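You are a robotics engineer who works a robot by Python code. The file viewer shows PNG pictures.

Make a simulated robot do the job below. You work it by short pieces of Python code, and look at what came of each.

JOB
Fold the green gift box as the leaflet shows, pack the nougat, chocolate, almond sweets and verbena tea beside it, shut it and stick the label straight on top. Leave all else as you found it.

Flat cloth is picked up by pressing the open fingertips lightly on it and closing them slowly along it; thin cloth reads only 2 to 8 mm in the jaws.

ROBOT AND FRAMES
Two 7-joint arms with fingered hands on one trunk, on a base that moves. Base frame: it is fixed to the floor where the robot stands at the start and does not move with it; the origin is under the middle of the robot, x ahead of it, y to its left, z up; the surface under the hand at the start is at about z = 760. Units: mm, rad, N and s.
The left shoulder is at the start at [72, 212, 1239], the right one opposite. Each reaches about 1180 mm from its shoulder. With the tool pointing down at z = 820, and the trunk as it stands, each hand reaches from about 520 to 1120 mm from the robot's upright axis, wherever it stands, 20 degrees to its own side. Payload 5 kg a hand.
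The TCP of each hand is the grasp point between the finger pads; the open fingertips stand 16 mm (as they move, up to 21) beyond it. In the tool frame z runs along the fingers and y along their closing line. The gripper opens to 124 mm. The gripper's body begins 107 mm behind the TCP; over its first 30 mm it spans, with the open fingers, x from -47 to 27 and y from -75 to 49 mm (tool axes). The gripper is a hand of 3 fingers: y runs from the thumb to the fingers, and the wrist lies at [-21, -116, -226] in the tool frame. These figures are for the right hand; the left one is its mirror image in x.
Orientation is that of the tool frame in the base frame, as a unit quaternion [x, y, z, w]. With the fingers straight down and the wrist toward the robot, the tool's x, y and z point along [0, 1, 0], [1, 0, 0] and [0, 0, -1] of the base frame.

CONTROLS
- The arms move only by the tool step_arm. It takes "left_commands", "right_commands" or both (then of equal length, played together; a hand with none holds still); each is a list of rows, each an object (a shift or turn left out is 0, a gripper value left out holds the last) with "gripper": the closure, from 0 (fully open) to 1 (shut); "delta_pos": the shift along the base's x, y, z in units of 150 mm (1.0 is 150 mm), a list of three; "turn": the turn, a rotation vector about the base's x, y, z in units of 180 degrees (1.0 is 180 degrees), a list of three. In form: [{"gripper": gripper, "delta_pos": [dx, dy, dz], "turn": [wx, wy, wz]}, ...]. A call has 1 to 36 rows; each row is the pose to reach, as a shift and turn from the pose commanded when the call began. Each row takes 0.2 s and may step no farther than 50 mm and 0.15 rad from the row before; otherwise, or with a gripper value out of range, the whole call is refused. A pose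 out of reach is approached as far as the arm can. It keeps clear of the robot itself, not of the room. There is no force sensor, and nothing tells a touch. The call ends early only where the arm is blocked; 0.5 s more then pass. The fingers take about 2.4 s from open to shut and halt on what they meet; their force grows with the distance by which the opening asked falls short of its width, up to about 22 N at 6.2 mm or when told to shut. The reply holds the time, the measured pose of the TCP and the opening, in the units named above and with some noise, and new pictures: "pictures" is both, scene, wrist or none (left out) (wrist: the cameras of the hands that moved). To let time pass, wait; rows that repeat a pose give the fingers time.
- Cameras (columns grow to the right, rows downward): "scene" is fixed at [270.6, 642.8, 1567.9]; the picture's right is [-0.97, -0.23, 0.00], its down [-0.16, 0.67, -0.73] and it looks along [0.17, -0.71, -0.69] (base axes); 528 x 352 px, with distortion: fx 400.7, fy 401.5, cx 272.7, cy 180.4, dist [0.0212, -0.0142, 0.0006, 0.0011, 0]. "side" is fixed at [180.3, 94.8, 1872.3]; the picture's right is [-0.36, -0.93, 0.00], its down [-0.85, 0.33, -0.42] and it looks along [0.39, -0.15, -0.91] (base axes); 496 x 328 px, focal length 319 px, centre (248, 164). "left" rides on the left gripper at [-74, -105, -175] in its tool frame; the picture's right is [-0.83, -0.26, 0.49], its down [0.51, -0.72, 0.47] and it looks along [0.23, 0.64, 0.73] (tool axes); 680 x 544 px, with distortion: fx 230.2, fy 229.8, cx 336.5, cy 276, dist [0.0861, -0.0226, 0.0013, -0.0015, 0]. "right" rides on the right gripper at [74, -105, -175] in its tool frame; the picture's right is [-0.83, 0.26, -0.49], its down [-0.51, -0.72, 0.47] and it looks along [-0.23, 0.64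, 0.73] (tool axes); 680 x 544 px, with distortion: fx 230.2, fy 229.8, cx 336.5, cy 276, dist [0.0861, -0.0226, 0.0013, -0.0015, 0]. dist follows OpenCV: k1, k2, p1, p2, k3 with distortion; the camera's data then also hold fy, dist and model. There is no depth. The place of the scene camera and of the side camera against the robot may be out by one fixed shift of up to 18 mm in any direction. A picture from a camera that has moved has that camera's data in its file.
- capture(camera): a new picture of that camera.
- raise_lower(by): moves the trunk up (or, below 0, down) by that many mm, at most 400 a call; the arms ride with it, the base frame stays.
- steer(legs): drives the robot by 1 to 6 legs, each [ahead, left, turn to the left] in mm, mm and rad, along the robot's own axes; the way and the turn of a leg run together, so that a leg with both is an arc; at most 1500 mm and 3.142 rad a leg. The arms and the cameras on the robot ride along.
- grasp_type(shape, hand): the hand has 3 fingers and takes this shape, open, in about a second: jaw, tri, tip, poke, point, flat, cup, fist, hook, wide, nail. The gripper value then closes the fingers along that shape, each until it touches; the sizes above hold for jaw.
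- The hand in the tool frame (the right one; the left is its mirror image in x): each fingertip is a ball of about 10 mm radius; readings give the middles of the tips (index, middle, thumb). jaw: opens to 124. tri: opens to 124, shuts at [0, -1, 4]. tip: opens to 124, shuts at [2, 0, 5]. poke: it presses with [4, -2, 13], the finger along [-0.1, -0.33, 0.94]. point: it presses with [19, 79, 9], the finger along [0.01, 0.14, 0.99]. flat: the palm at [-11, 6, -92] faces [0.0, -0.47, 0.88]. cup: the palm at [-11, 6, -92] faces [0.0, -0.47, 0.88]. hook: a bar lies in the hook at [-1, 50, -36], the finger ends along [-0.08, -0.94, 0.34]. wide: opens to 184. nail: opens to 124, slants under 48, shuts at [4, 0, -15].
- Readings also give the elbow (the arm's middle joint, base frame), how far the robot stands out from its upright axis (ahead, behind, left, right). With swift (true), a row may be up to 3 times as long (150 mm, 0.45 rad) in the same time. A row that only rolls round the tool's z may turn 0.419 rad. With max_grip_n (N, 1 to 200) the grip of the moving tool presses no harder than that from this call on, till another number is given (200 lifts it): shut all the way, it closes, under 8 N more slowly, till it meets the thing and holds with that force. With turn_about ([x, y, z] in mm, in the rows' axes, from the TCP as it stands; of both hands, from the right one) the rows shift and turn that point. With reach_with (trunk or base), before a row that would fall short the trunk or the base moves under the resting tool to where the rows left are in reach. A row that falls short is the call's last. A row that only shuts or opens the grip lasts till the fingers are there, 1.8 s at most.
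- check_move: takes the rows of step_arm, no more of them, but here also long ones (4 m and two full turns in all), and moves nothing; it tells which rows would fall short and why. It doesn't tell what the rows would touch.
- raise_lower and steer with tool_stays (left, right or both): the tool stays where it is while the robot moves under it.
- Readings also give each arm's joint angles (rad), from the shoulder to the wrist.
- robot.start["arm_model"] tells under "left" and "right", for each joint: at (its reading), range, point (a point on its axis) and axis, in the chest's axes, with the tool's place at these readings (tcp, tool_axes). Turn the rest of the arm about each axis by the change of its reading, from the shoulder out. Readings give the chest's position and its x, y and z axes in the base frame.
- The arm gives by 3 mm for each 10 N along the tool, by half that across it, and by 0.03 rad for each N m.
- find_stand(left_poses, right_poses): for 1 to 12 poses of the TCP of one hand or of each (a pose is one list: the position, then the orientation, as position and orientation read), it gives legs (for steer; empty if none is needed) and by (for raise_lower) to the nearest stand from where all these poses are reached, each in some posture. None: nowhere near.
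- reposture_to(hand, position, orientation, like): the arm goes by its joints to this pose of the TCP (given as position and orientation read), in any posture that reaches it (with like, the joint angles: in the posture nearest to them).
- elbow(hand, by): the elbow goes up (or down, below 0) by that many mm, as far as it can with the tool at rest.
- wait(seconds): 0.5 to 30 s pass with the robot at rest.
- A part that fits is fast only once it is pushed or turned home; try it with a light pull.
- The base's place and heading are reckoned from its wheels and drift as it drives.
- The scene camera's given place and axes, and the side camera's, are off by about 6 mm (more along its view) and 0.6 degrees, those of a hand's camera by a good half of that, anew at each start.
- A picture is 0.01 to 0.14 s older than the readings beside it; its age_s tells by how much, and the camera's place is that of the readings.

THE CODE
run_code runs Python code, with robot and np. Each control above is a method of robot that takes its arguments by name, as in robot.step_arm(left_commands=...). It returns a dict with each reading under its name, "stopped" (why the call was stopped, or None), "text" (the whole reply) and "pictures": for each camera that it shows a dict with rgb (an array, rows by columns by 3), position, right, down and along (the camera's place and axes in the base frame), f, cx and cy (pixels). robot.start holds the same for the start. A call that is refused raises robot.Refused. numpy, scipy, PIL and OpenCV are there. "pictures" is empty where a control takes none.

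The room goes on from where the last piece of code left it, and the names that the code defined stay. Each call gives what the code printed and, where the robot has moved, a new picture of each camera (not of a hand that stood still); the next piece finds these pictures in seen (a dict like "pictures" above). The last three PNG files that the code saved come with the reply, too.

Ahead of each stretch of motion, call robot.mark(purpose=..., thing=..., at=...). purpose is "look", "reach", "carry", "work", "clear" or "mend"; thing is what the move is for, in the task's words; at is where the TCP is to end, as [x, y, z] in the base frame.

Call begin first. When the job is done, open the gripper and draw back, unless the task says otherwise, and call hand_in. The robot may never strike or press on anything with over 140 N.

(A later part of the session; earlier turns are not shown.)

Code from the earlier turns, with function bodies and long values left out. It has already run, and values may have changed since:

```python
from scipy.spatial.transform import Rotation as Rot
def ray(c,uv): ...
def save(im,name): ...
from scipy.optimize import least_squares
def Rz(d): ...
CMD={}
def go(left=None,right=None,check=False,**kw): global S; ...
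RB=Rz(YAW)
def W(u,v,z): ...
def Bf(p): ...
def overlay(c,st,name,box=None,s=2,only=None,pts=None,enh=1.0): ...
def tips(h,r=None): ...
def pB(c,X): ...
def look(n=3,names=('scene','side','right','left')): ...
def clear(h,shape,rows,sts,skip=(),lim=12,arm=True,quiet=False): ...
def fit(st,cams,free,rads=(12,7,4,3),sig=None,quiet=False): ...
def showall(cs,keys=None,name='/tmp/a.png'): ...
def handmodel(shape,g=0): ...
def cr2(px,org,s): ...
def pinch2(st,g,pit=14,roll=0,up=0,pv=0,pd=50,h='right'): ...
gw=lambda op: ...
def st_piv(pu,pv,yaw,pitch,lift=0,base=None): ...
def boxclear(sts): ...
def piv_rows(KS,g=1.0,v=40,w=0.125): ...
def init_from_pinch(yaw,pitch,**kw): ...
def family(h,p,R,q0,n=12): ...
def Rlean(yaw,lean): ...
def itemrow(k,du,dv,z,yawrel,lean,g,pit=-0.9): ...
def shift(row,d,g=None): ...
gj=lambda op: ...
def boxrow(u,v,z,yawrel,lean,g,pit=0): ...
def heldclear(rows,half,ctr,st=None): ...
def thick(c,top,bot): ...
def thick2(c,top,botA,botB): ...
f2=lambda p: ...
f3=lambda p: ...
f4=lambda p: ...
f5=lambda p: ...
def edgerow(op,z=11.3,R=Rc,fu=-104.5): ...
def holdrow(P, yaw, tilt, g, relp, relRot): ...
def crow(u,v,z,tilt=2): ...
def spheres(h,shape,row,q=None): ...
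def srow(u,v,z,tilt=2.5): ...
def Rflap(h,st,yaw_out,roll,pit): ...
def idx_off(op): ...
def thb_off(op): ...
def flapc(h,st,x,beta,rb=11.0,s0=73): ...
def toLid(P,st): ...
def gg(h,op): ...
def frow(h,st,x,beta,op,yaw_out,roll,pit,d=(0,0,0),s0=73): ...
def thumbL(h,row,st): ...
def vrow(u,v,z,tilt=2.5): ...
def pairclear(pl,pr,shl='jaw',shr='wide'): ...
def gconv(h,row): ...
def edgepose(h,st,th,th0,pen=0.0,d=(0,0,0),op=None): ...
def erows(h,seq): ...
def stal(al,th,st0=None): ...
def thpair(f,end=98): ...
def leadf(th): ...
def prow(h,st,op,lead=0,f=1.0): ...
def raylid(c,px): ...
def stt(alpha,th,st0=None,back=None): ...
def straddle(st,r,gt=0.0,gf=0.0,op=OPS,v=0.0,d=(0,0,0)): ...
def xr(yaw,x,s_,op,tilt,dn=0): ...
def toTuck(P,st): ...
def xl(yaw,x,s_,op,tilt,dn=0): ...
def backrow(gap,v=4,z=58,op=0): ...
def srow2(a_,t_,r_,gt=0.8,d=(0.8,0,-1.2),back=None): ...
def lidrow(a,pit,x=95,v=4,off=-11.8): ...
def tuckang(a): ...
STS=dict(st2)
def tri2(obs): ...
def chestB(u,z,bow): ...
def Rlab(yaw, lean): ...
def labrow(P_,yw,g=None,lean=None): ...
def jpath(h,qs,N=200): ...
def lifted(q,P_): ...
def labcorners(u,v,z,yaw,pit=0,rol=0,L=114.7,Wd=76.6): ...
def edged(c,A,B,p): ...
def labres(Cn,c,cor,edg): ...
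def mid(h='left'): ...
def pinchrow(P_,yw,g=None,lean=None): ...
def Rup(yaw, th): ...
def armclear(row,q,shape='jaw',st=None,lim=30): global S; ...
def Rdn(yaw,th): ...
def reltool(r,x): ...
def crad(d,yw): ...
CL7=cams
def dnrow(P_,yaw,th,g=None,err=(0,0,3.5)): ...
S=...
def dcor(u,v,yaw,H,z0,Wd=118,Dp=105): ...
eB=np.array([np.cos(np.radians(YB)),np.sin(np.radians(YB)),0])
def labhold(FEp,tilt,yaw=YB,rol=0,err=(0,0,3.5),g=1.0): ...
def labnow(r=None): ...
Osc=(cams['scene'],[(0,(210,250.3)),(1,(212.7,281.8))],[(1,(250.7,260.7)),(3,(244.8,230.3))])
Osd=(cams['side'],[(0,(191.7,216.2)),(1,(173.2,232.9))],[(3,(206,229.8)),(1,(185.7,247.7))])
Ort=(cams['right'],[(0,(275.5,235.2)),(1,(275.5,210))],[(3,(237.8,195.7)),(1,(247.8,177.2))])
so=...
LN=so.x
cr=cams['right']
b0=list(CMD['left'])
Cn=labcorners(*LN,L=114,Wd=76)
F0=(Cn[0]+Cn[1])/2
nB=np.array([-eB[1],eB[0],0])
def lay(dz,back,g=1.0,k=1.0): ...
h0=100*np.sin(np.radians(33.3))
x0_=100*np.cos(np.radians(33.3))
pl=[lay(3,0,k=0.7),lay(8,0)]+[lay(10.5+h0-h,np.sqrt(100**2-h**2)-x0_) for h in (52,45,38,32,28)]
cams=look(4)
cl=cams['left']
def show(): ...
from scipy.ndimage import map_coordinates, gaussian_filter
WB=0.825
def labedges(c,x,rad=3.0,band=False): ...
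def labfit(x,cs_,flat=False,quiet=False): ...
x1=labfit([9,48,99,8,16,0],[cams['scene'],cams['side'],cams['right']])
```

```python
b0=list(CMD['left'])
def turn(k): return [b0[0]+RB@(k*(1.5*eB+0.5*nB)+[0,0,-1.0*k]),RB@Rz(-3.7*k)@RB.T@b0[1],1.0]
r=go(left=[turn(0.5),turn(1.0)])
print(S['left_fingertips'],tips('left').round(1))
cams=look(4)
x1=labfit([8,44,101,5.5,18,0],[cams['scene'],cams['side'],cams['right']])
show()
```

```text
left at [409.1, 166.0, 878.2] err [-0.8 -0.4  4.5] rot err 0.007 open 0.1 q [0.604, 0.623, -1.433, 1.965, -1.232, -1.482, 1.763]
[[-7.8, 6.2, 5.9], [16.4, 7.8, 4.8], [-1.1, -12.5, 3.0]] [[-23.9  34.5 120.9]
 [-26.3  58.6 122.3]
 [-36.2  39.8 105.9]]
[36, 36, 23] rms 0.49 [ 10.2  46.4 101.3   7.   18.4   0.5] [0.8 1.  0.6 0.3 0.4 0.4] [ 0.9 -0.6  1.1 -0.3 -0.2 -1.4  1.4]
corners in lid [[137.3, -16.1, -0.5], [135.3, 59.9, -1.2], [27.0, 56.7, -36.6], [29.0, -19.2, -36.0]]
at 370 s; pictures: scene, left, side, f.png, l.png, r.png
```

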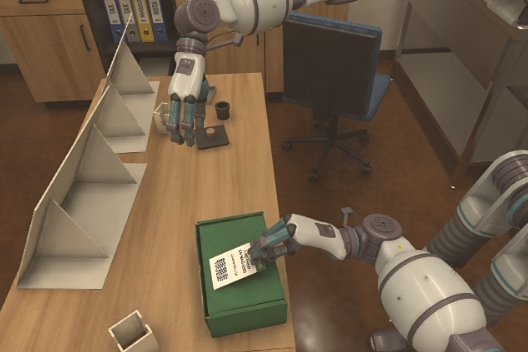

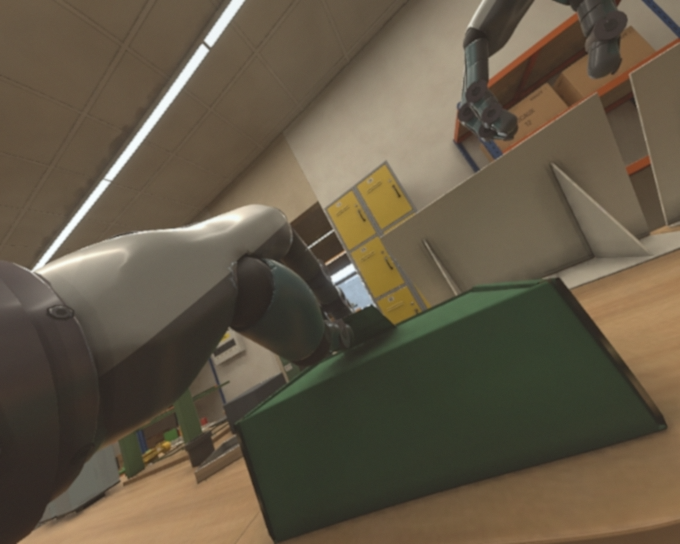

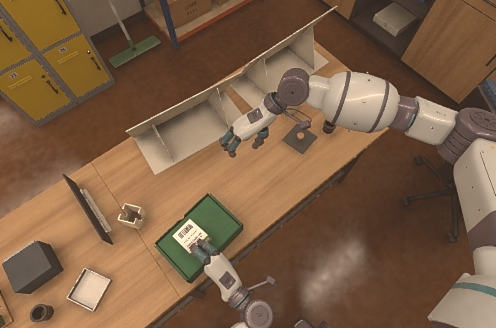

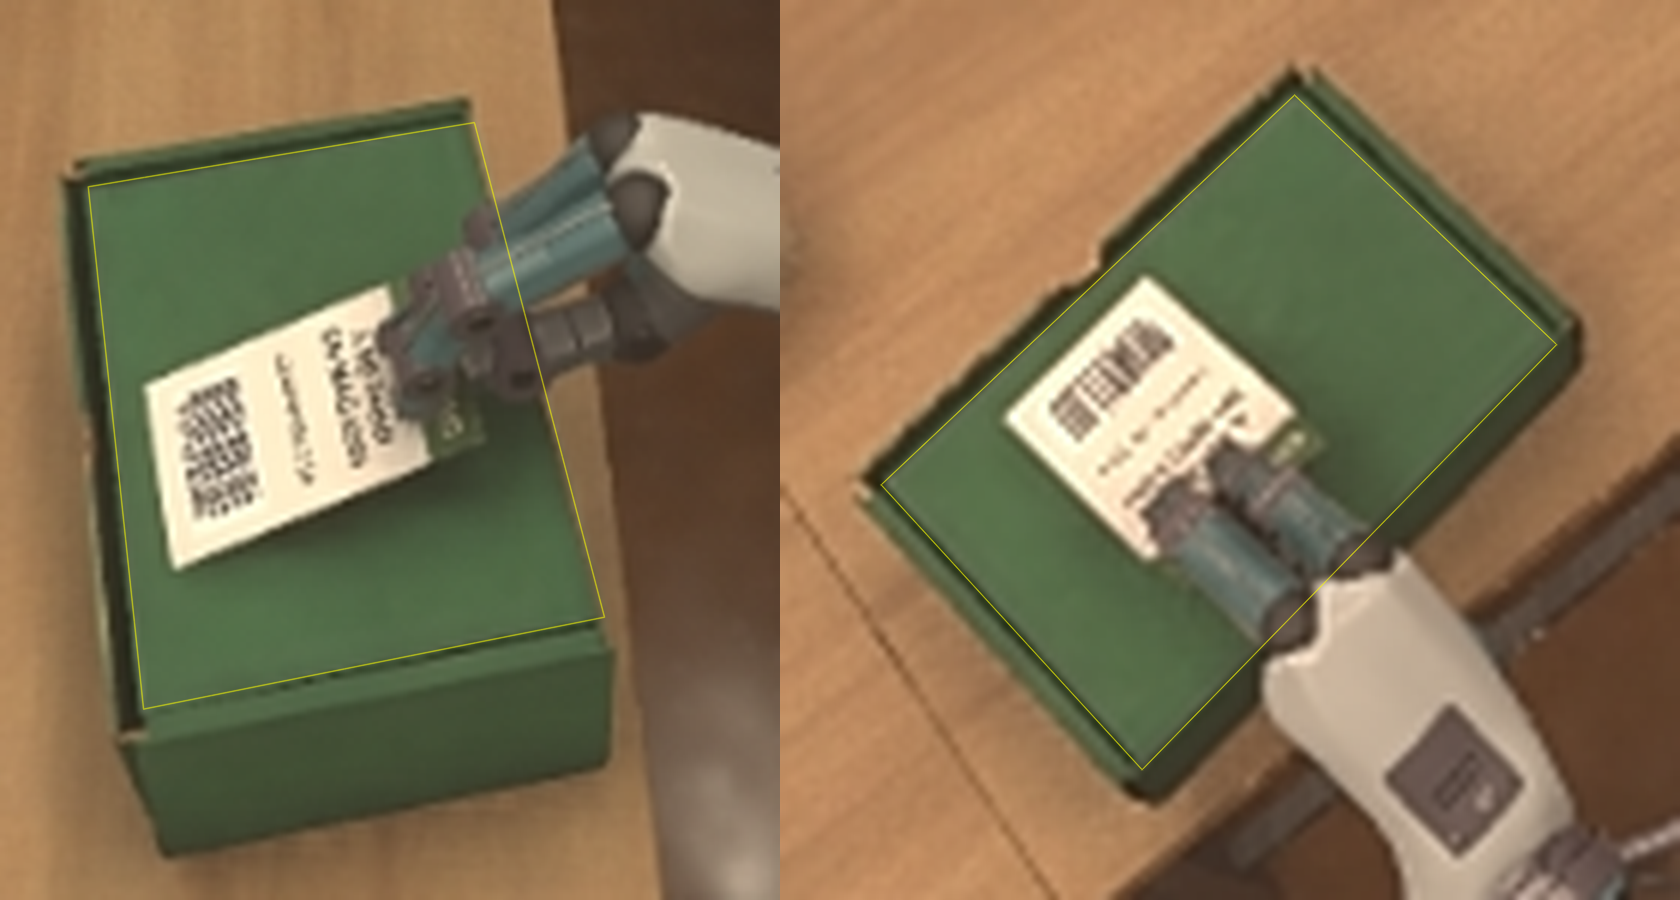

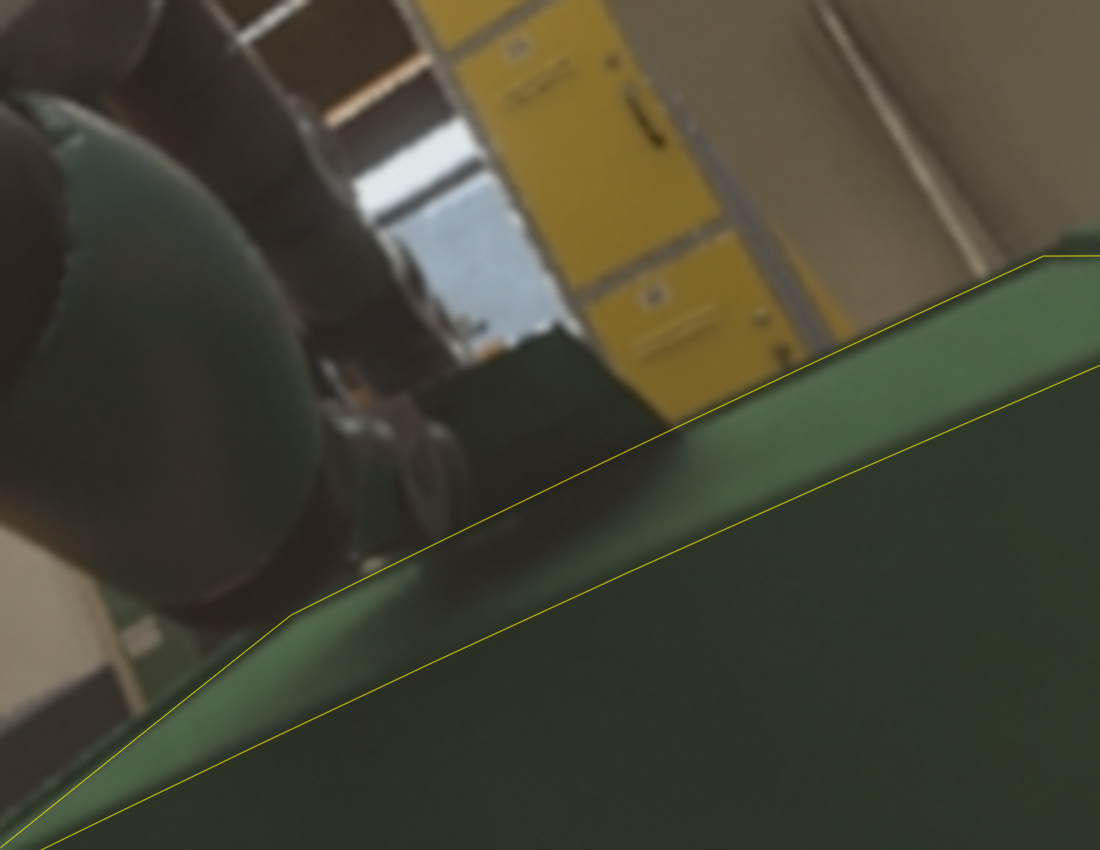

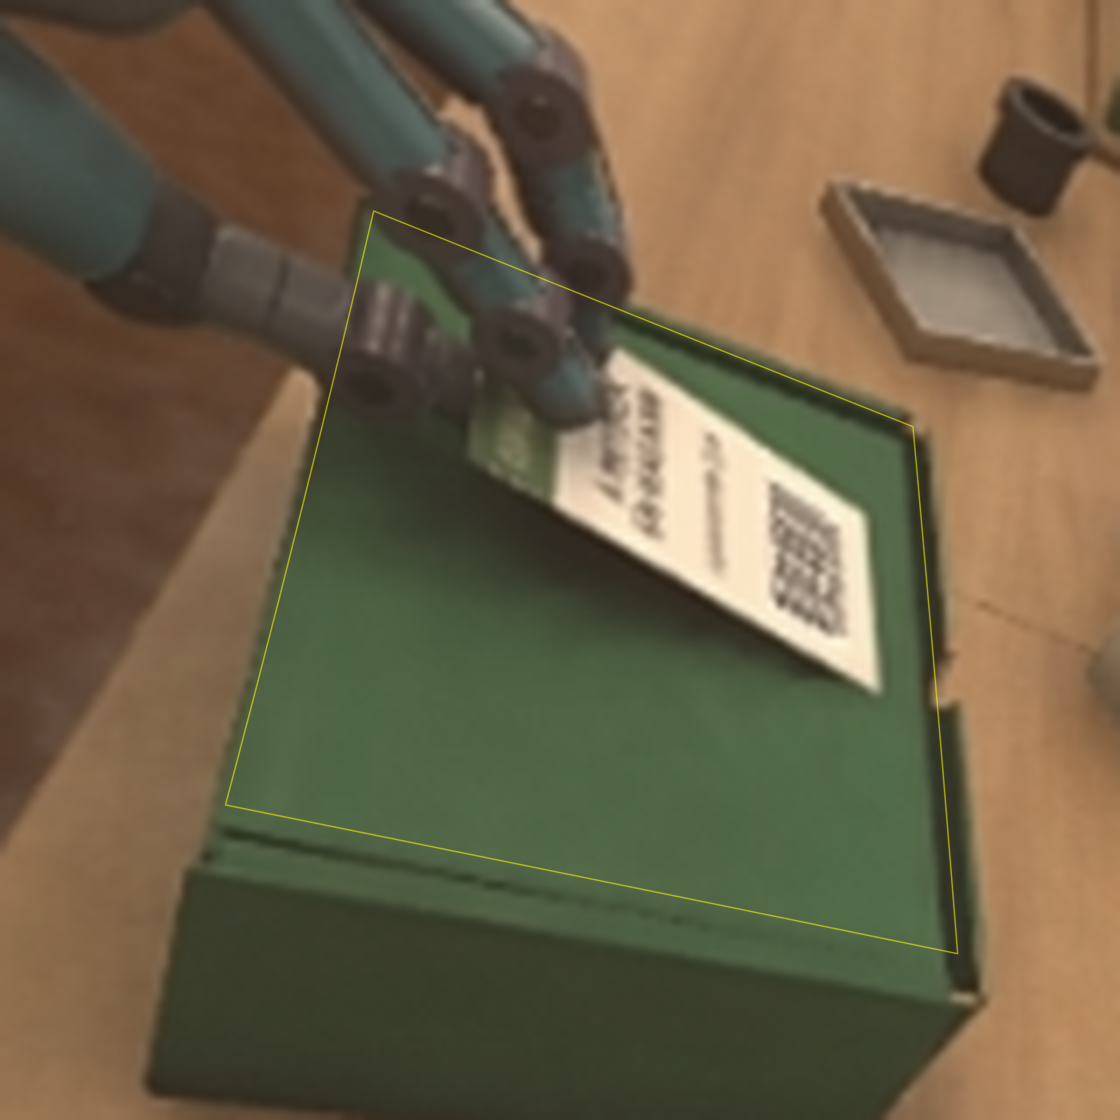

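```python
b0=list(CMD['left'])
row=[b0[0],RB@Rz(-2.6)@RB.T@b0[1],1.0]
r=go(left=[row])
robot.mark(purpose='clear',thing='label',at=(row[0]-RB@eB*35).tolist())
r=go(left=[[row[0],row[1],gj(14)]],max_grip_n=200)
print(S['left_fingertips'],[toLid(t,STS).round(1) for t in tips('left')])
cams=look(4)
x1=labfit([9,45,99,5.5,15,0],[cams['scene'],cams['side'],cams['right']])
show()
```

```text
left at [408.1, 165.4, 877.1] err [-1.8 -1.   3.4] rot err 0.011 open 0.1 q [0.621, 0.646, -1.456, 1.969, -1.23, -1.45, 1.792]
left at [408.4, 165.2, 877.6] err [-1.5 -1.2  3.9] rot err 0.009 open 15.0 q [0.621, 0.646, -1.456, 1.97, -1.23, -1.449, 1.792]
[[-8.4, 16.8, 5.3], [16.1, 15.8, 4.4], [-0.1, -19.2, 2.6]] [array([ 50.2,  10.3, -47. ]), array([ 50.1,  34.8, -46. ]), array([ 30.8,  18.8, -16.6])]
[35, 36, 18] rms 0.51 [ 8.4 43.6 98.3  3.4 15.2 -0.2] [0.8 1.  0.7 0.3 0.5 0.4] [ 1.  -0.7  1.  -0.2 -0.2 -1.5  1.4]
corners in lid [[133.9, -22.2, -1.0], [136.4, 53.7, -0.7], [26.3, 57.5, -30.1], [23.8, -18.5, -30.4]]
at 372 s; pictures: scene, left, side, f.png, l.png, r.png
```

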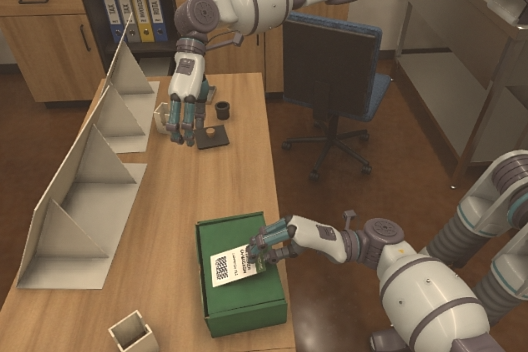

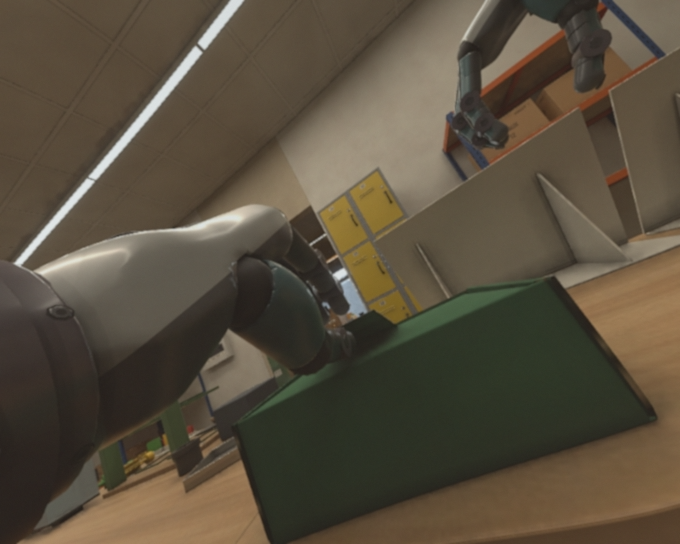

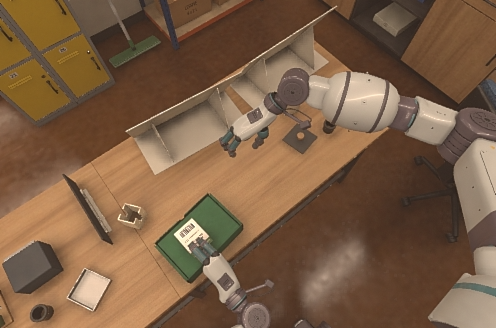

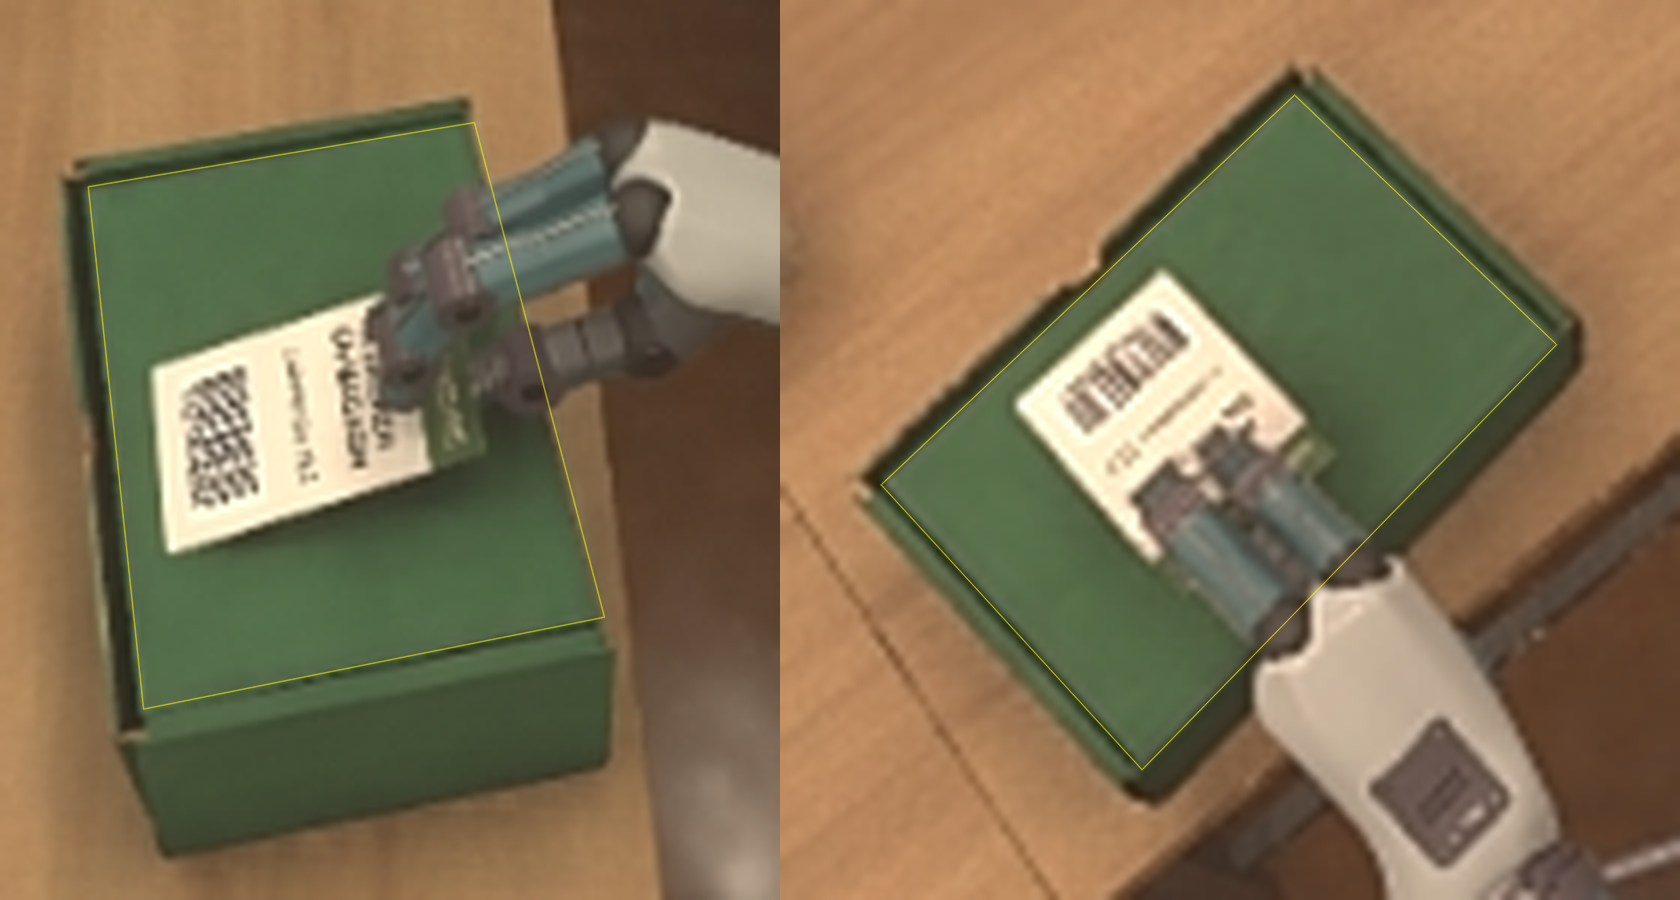

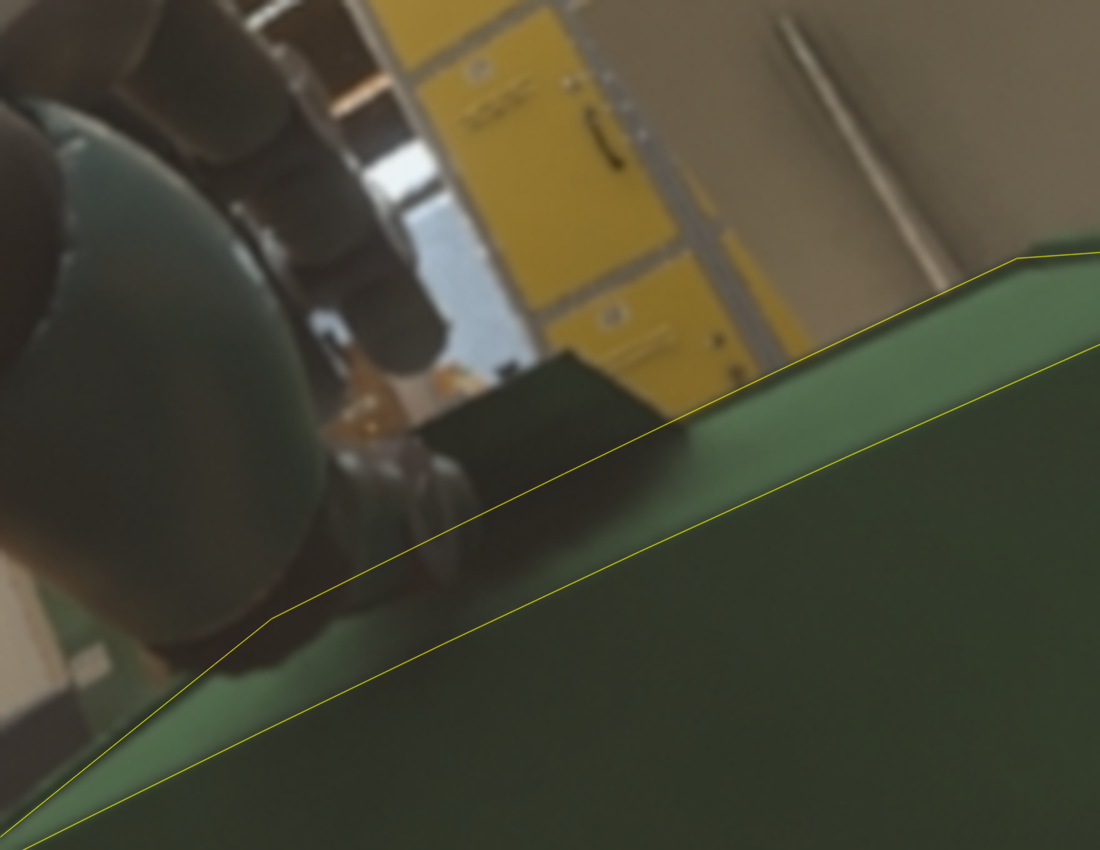

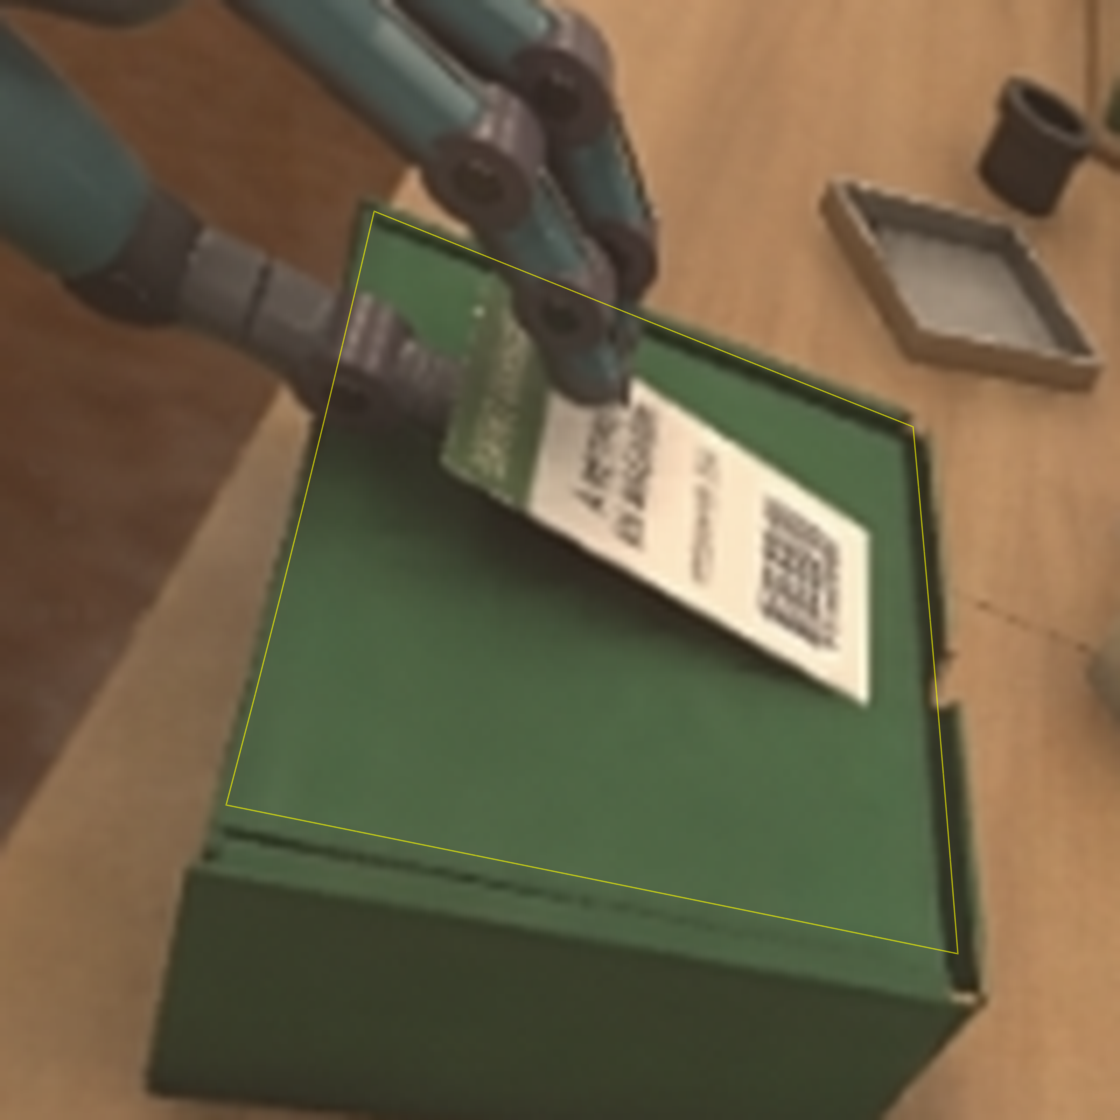

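```python
b0=list(CMD['left'])
toff=lambda op:np.array([0,-(op/2+11.7),2.6])
T0=b0[0]+b0[1]@toff(15)
def roll(dp,back,lat,dz,op):
    R=RB@Rot.from_rotvec(nB*np.radians(dp)).as_matrix()@RB.T@b0[1]
    return [T0+RB@(-back*eB+lat*nB+[0,0,dz])-R@toff(op+0.5),R,gj(op)]
pl=[roll(4*k,1.5*k,-0.8*k,-0.5*k,15+3.5*k) for k in (1,2,3,4)]
print([(RB.T@x[1])[:,2].round(2) for x in pl][-1]); clear('left','jaw',pl,STS,lim=12)
r=go(left=pl)
print(S['left_fingertips'],[toLid(t,STS).round(1) for t in tips('left')])
cams=look(4)
x1=labfit([7,43,97,4.5,13,0],[cams['scene'],cams['side'],cams['right']])
show()
```

```text
[ 0.7  0.  -0.7]
left [(-1.2, 3, 'ttip', 'lid'), (3.0, 0, 'thumb', 'lid'), (5.5, 0, 'thumb', 'back')]
left at [414.4, 164.4, 878.1] err [-0.4 -0.7  4. ] rot err 0.004 open 29.2 q [0.653, 0.665, -1.379, 2.1, -0.866, -1.408, 1.627]
[[-8.5, 23.5, 4.7], [14.4, 23.8, 4.6], [-0.7, -25.9, 3.3]] [array([ 62.5,   6.9, -48.8]), array([ 63.7,  29.7, -48.2]), array([ 26.9,  14.9, -14.6])]
[32, 36, 19] rms 0.52 [ 8.6 42.6 97.1  4.3 14.1 -0.3] [0.8 1.  0.6 0.3 0.5 0.4] [ 0.8 -0.7  1.1 -0.2 -0.2 -1.5  1.4]
corners in lid [[134.9, -22.3, -1.0], [136.2, 53.6, -0.6], [25.6, 55.7, -27.8], [24.2, -20.3, -28.2]]
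at 373 s; pictures: scene, left, side, f.png, l.png, r.png
```

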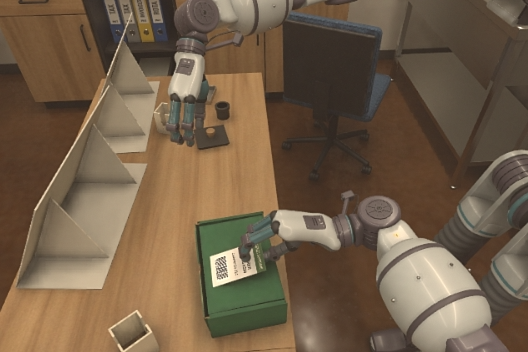

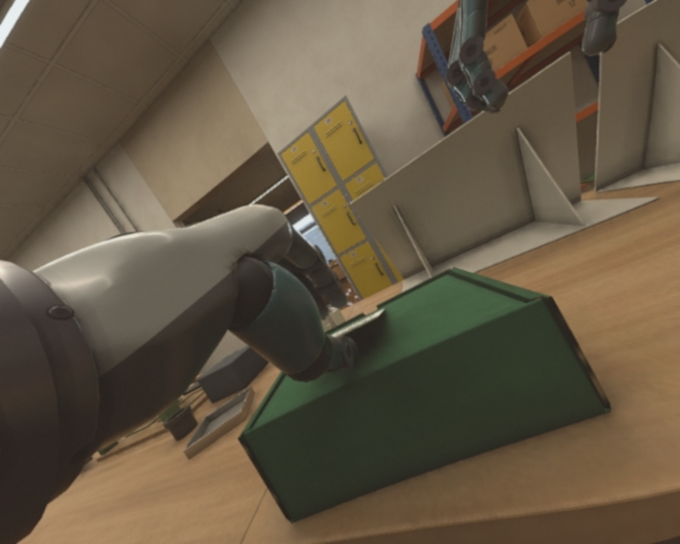

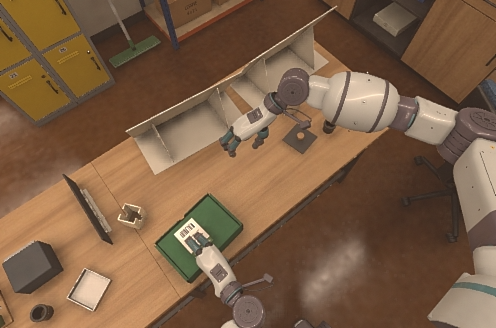

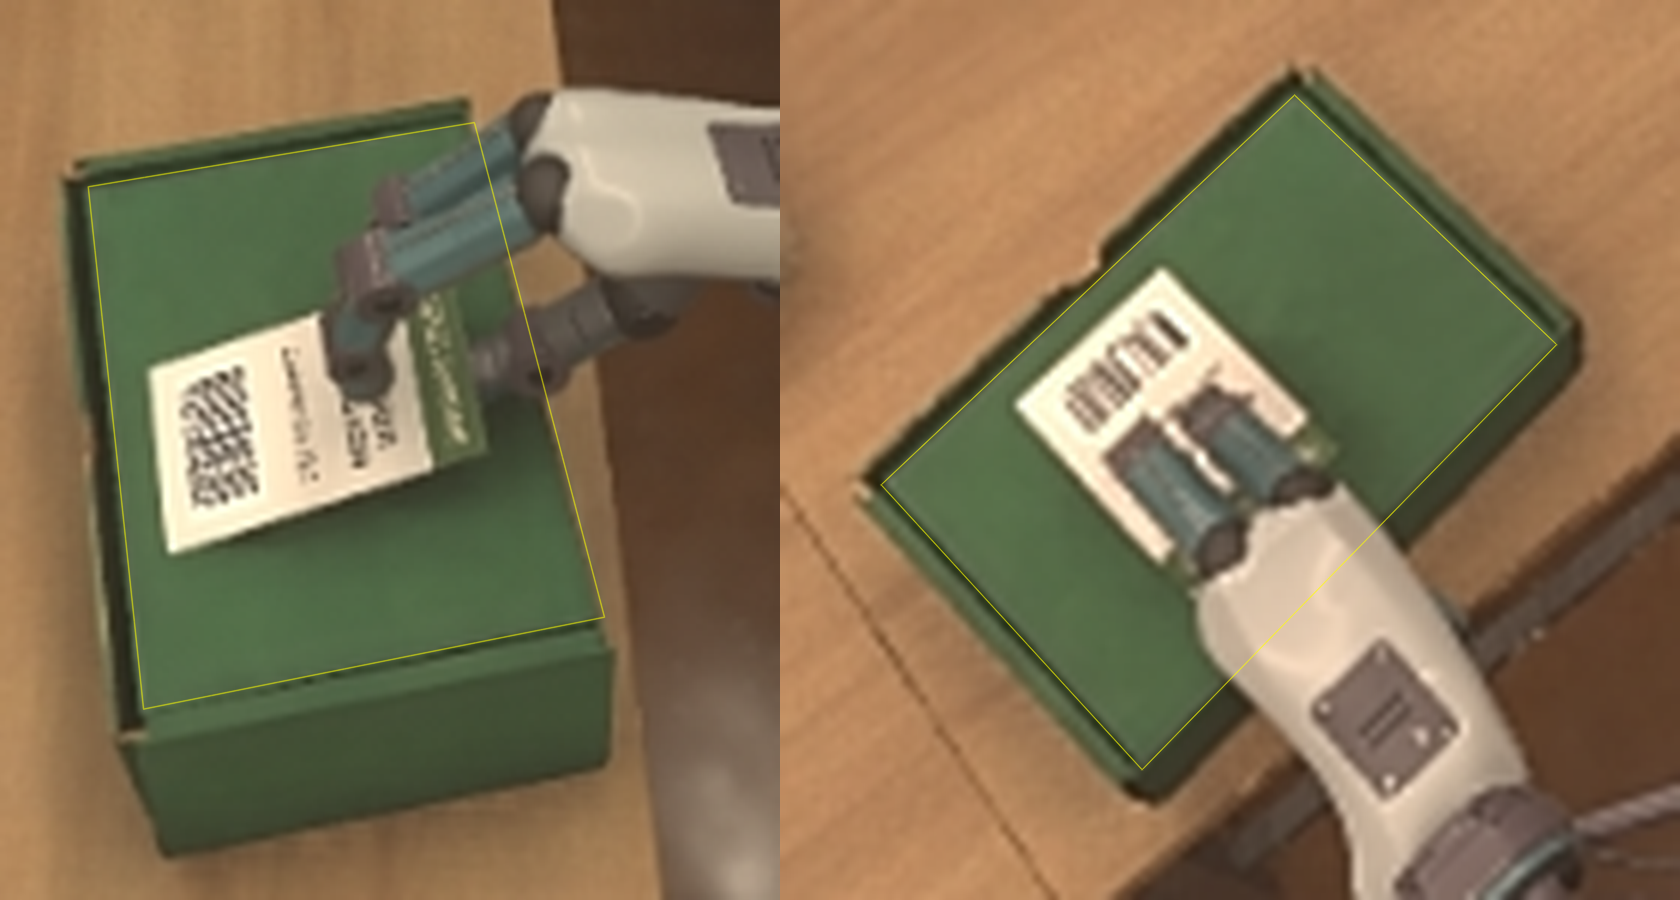

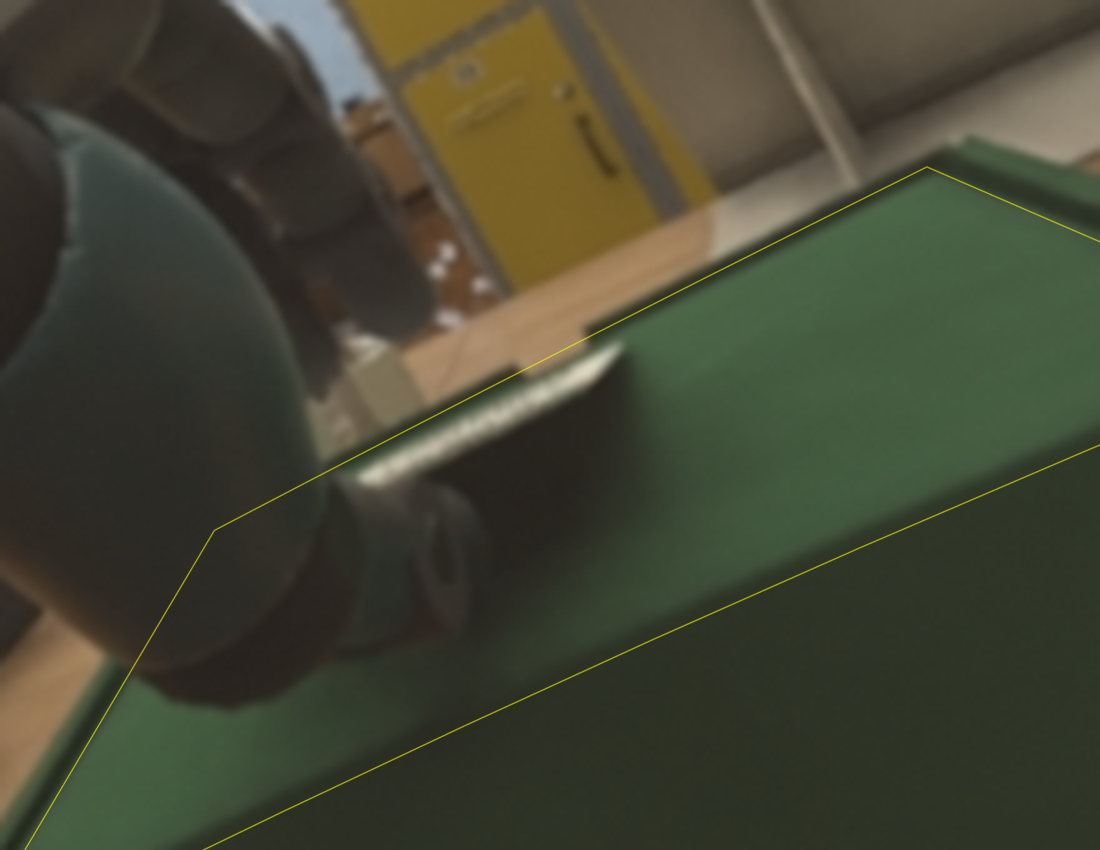

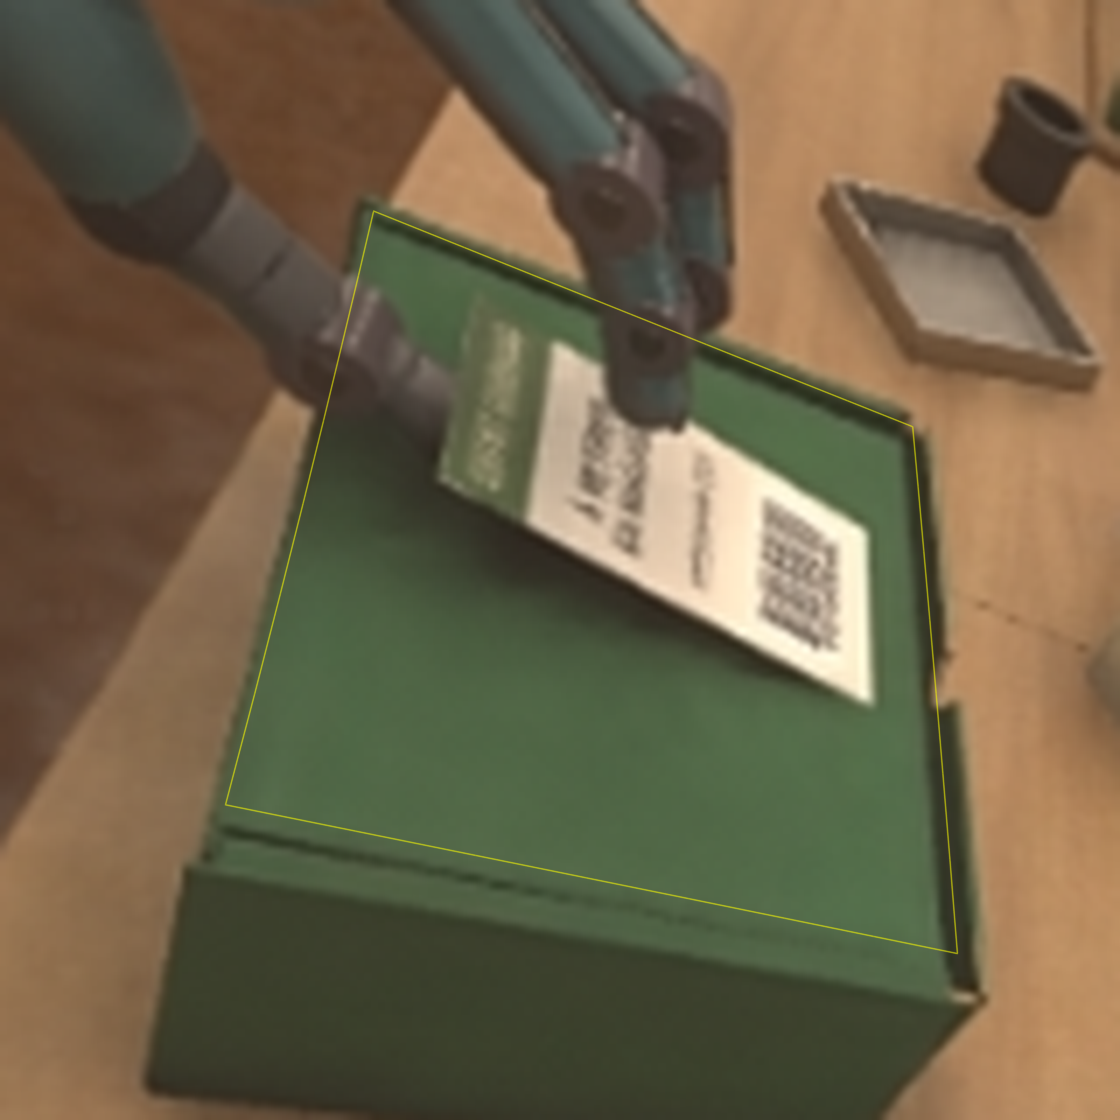

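```python
pl=[roll(16+4.5*k,6+3.0*k,-3.2-min(k,2)*0.6,-2.0,29+1.5*k) for k in (1,2,3,4,5)]
clear('left','jaw',pl,STS,lim=12)
r=go(left=pl)
print(S['left_fingertips'],[toLid(t,STS).round(1) for t in tips('left')])
cams=look(4)
show()
x1=labfit([5,43,86,4.5,2,0],[cams['scene'],cams['side'],cams['right']])
```

```text
left [(-1.7, 4, 'ttip', 'lid'), (4.6, 4, 'ttip', 'back'), (6.2, 0, 'thumb', 'lid'), (9.4, 2, 'thumb', 'back')]
left at [409.5, 159.4, 871.1] err [-1.3 -2.5  3.6] rot err 0.009 open 36.6 q [0.723, 0.667, -1.272, 2.18, -0.325, -1.457, 1.45]
[[-8.0, 27.2, 5.2], [15.2, 28.5, 4.8], [0.7, -28.4, 3.3]] [array([ 63.3,   4.9, -34.1]), array([ 64.9,  28.1, -33.9]), array([ 11.4,  13.9, -14.2])]
[31, 35, 21] rms 0.59 [11.3 42.1 84.   5.4  0.9 -0.1] [0.8 1.  0.6 0.2 0.5 0.5] [ 0.9 -0.6  1.1 -0.3 -0.2 -1.5  1.5]
corners in lid [[140.0, -22.1, -0.8], [139.9, 53.9, -0.6], [25.9, 53.9, -1.9], [26.0, -22.1, -2.0]]
at 375 s; pictures: scene, left, side, f.png, l.png, r.png
```

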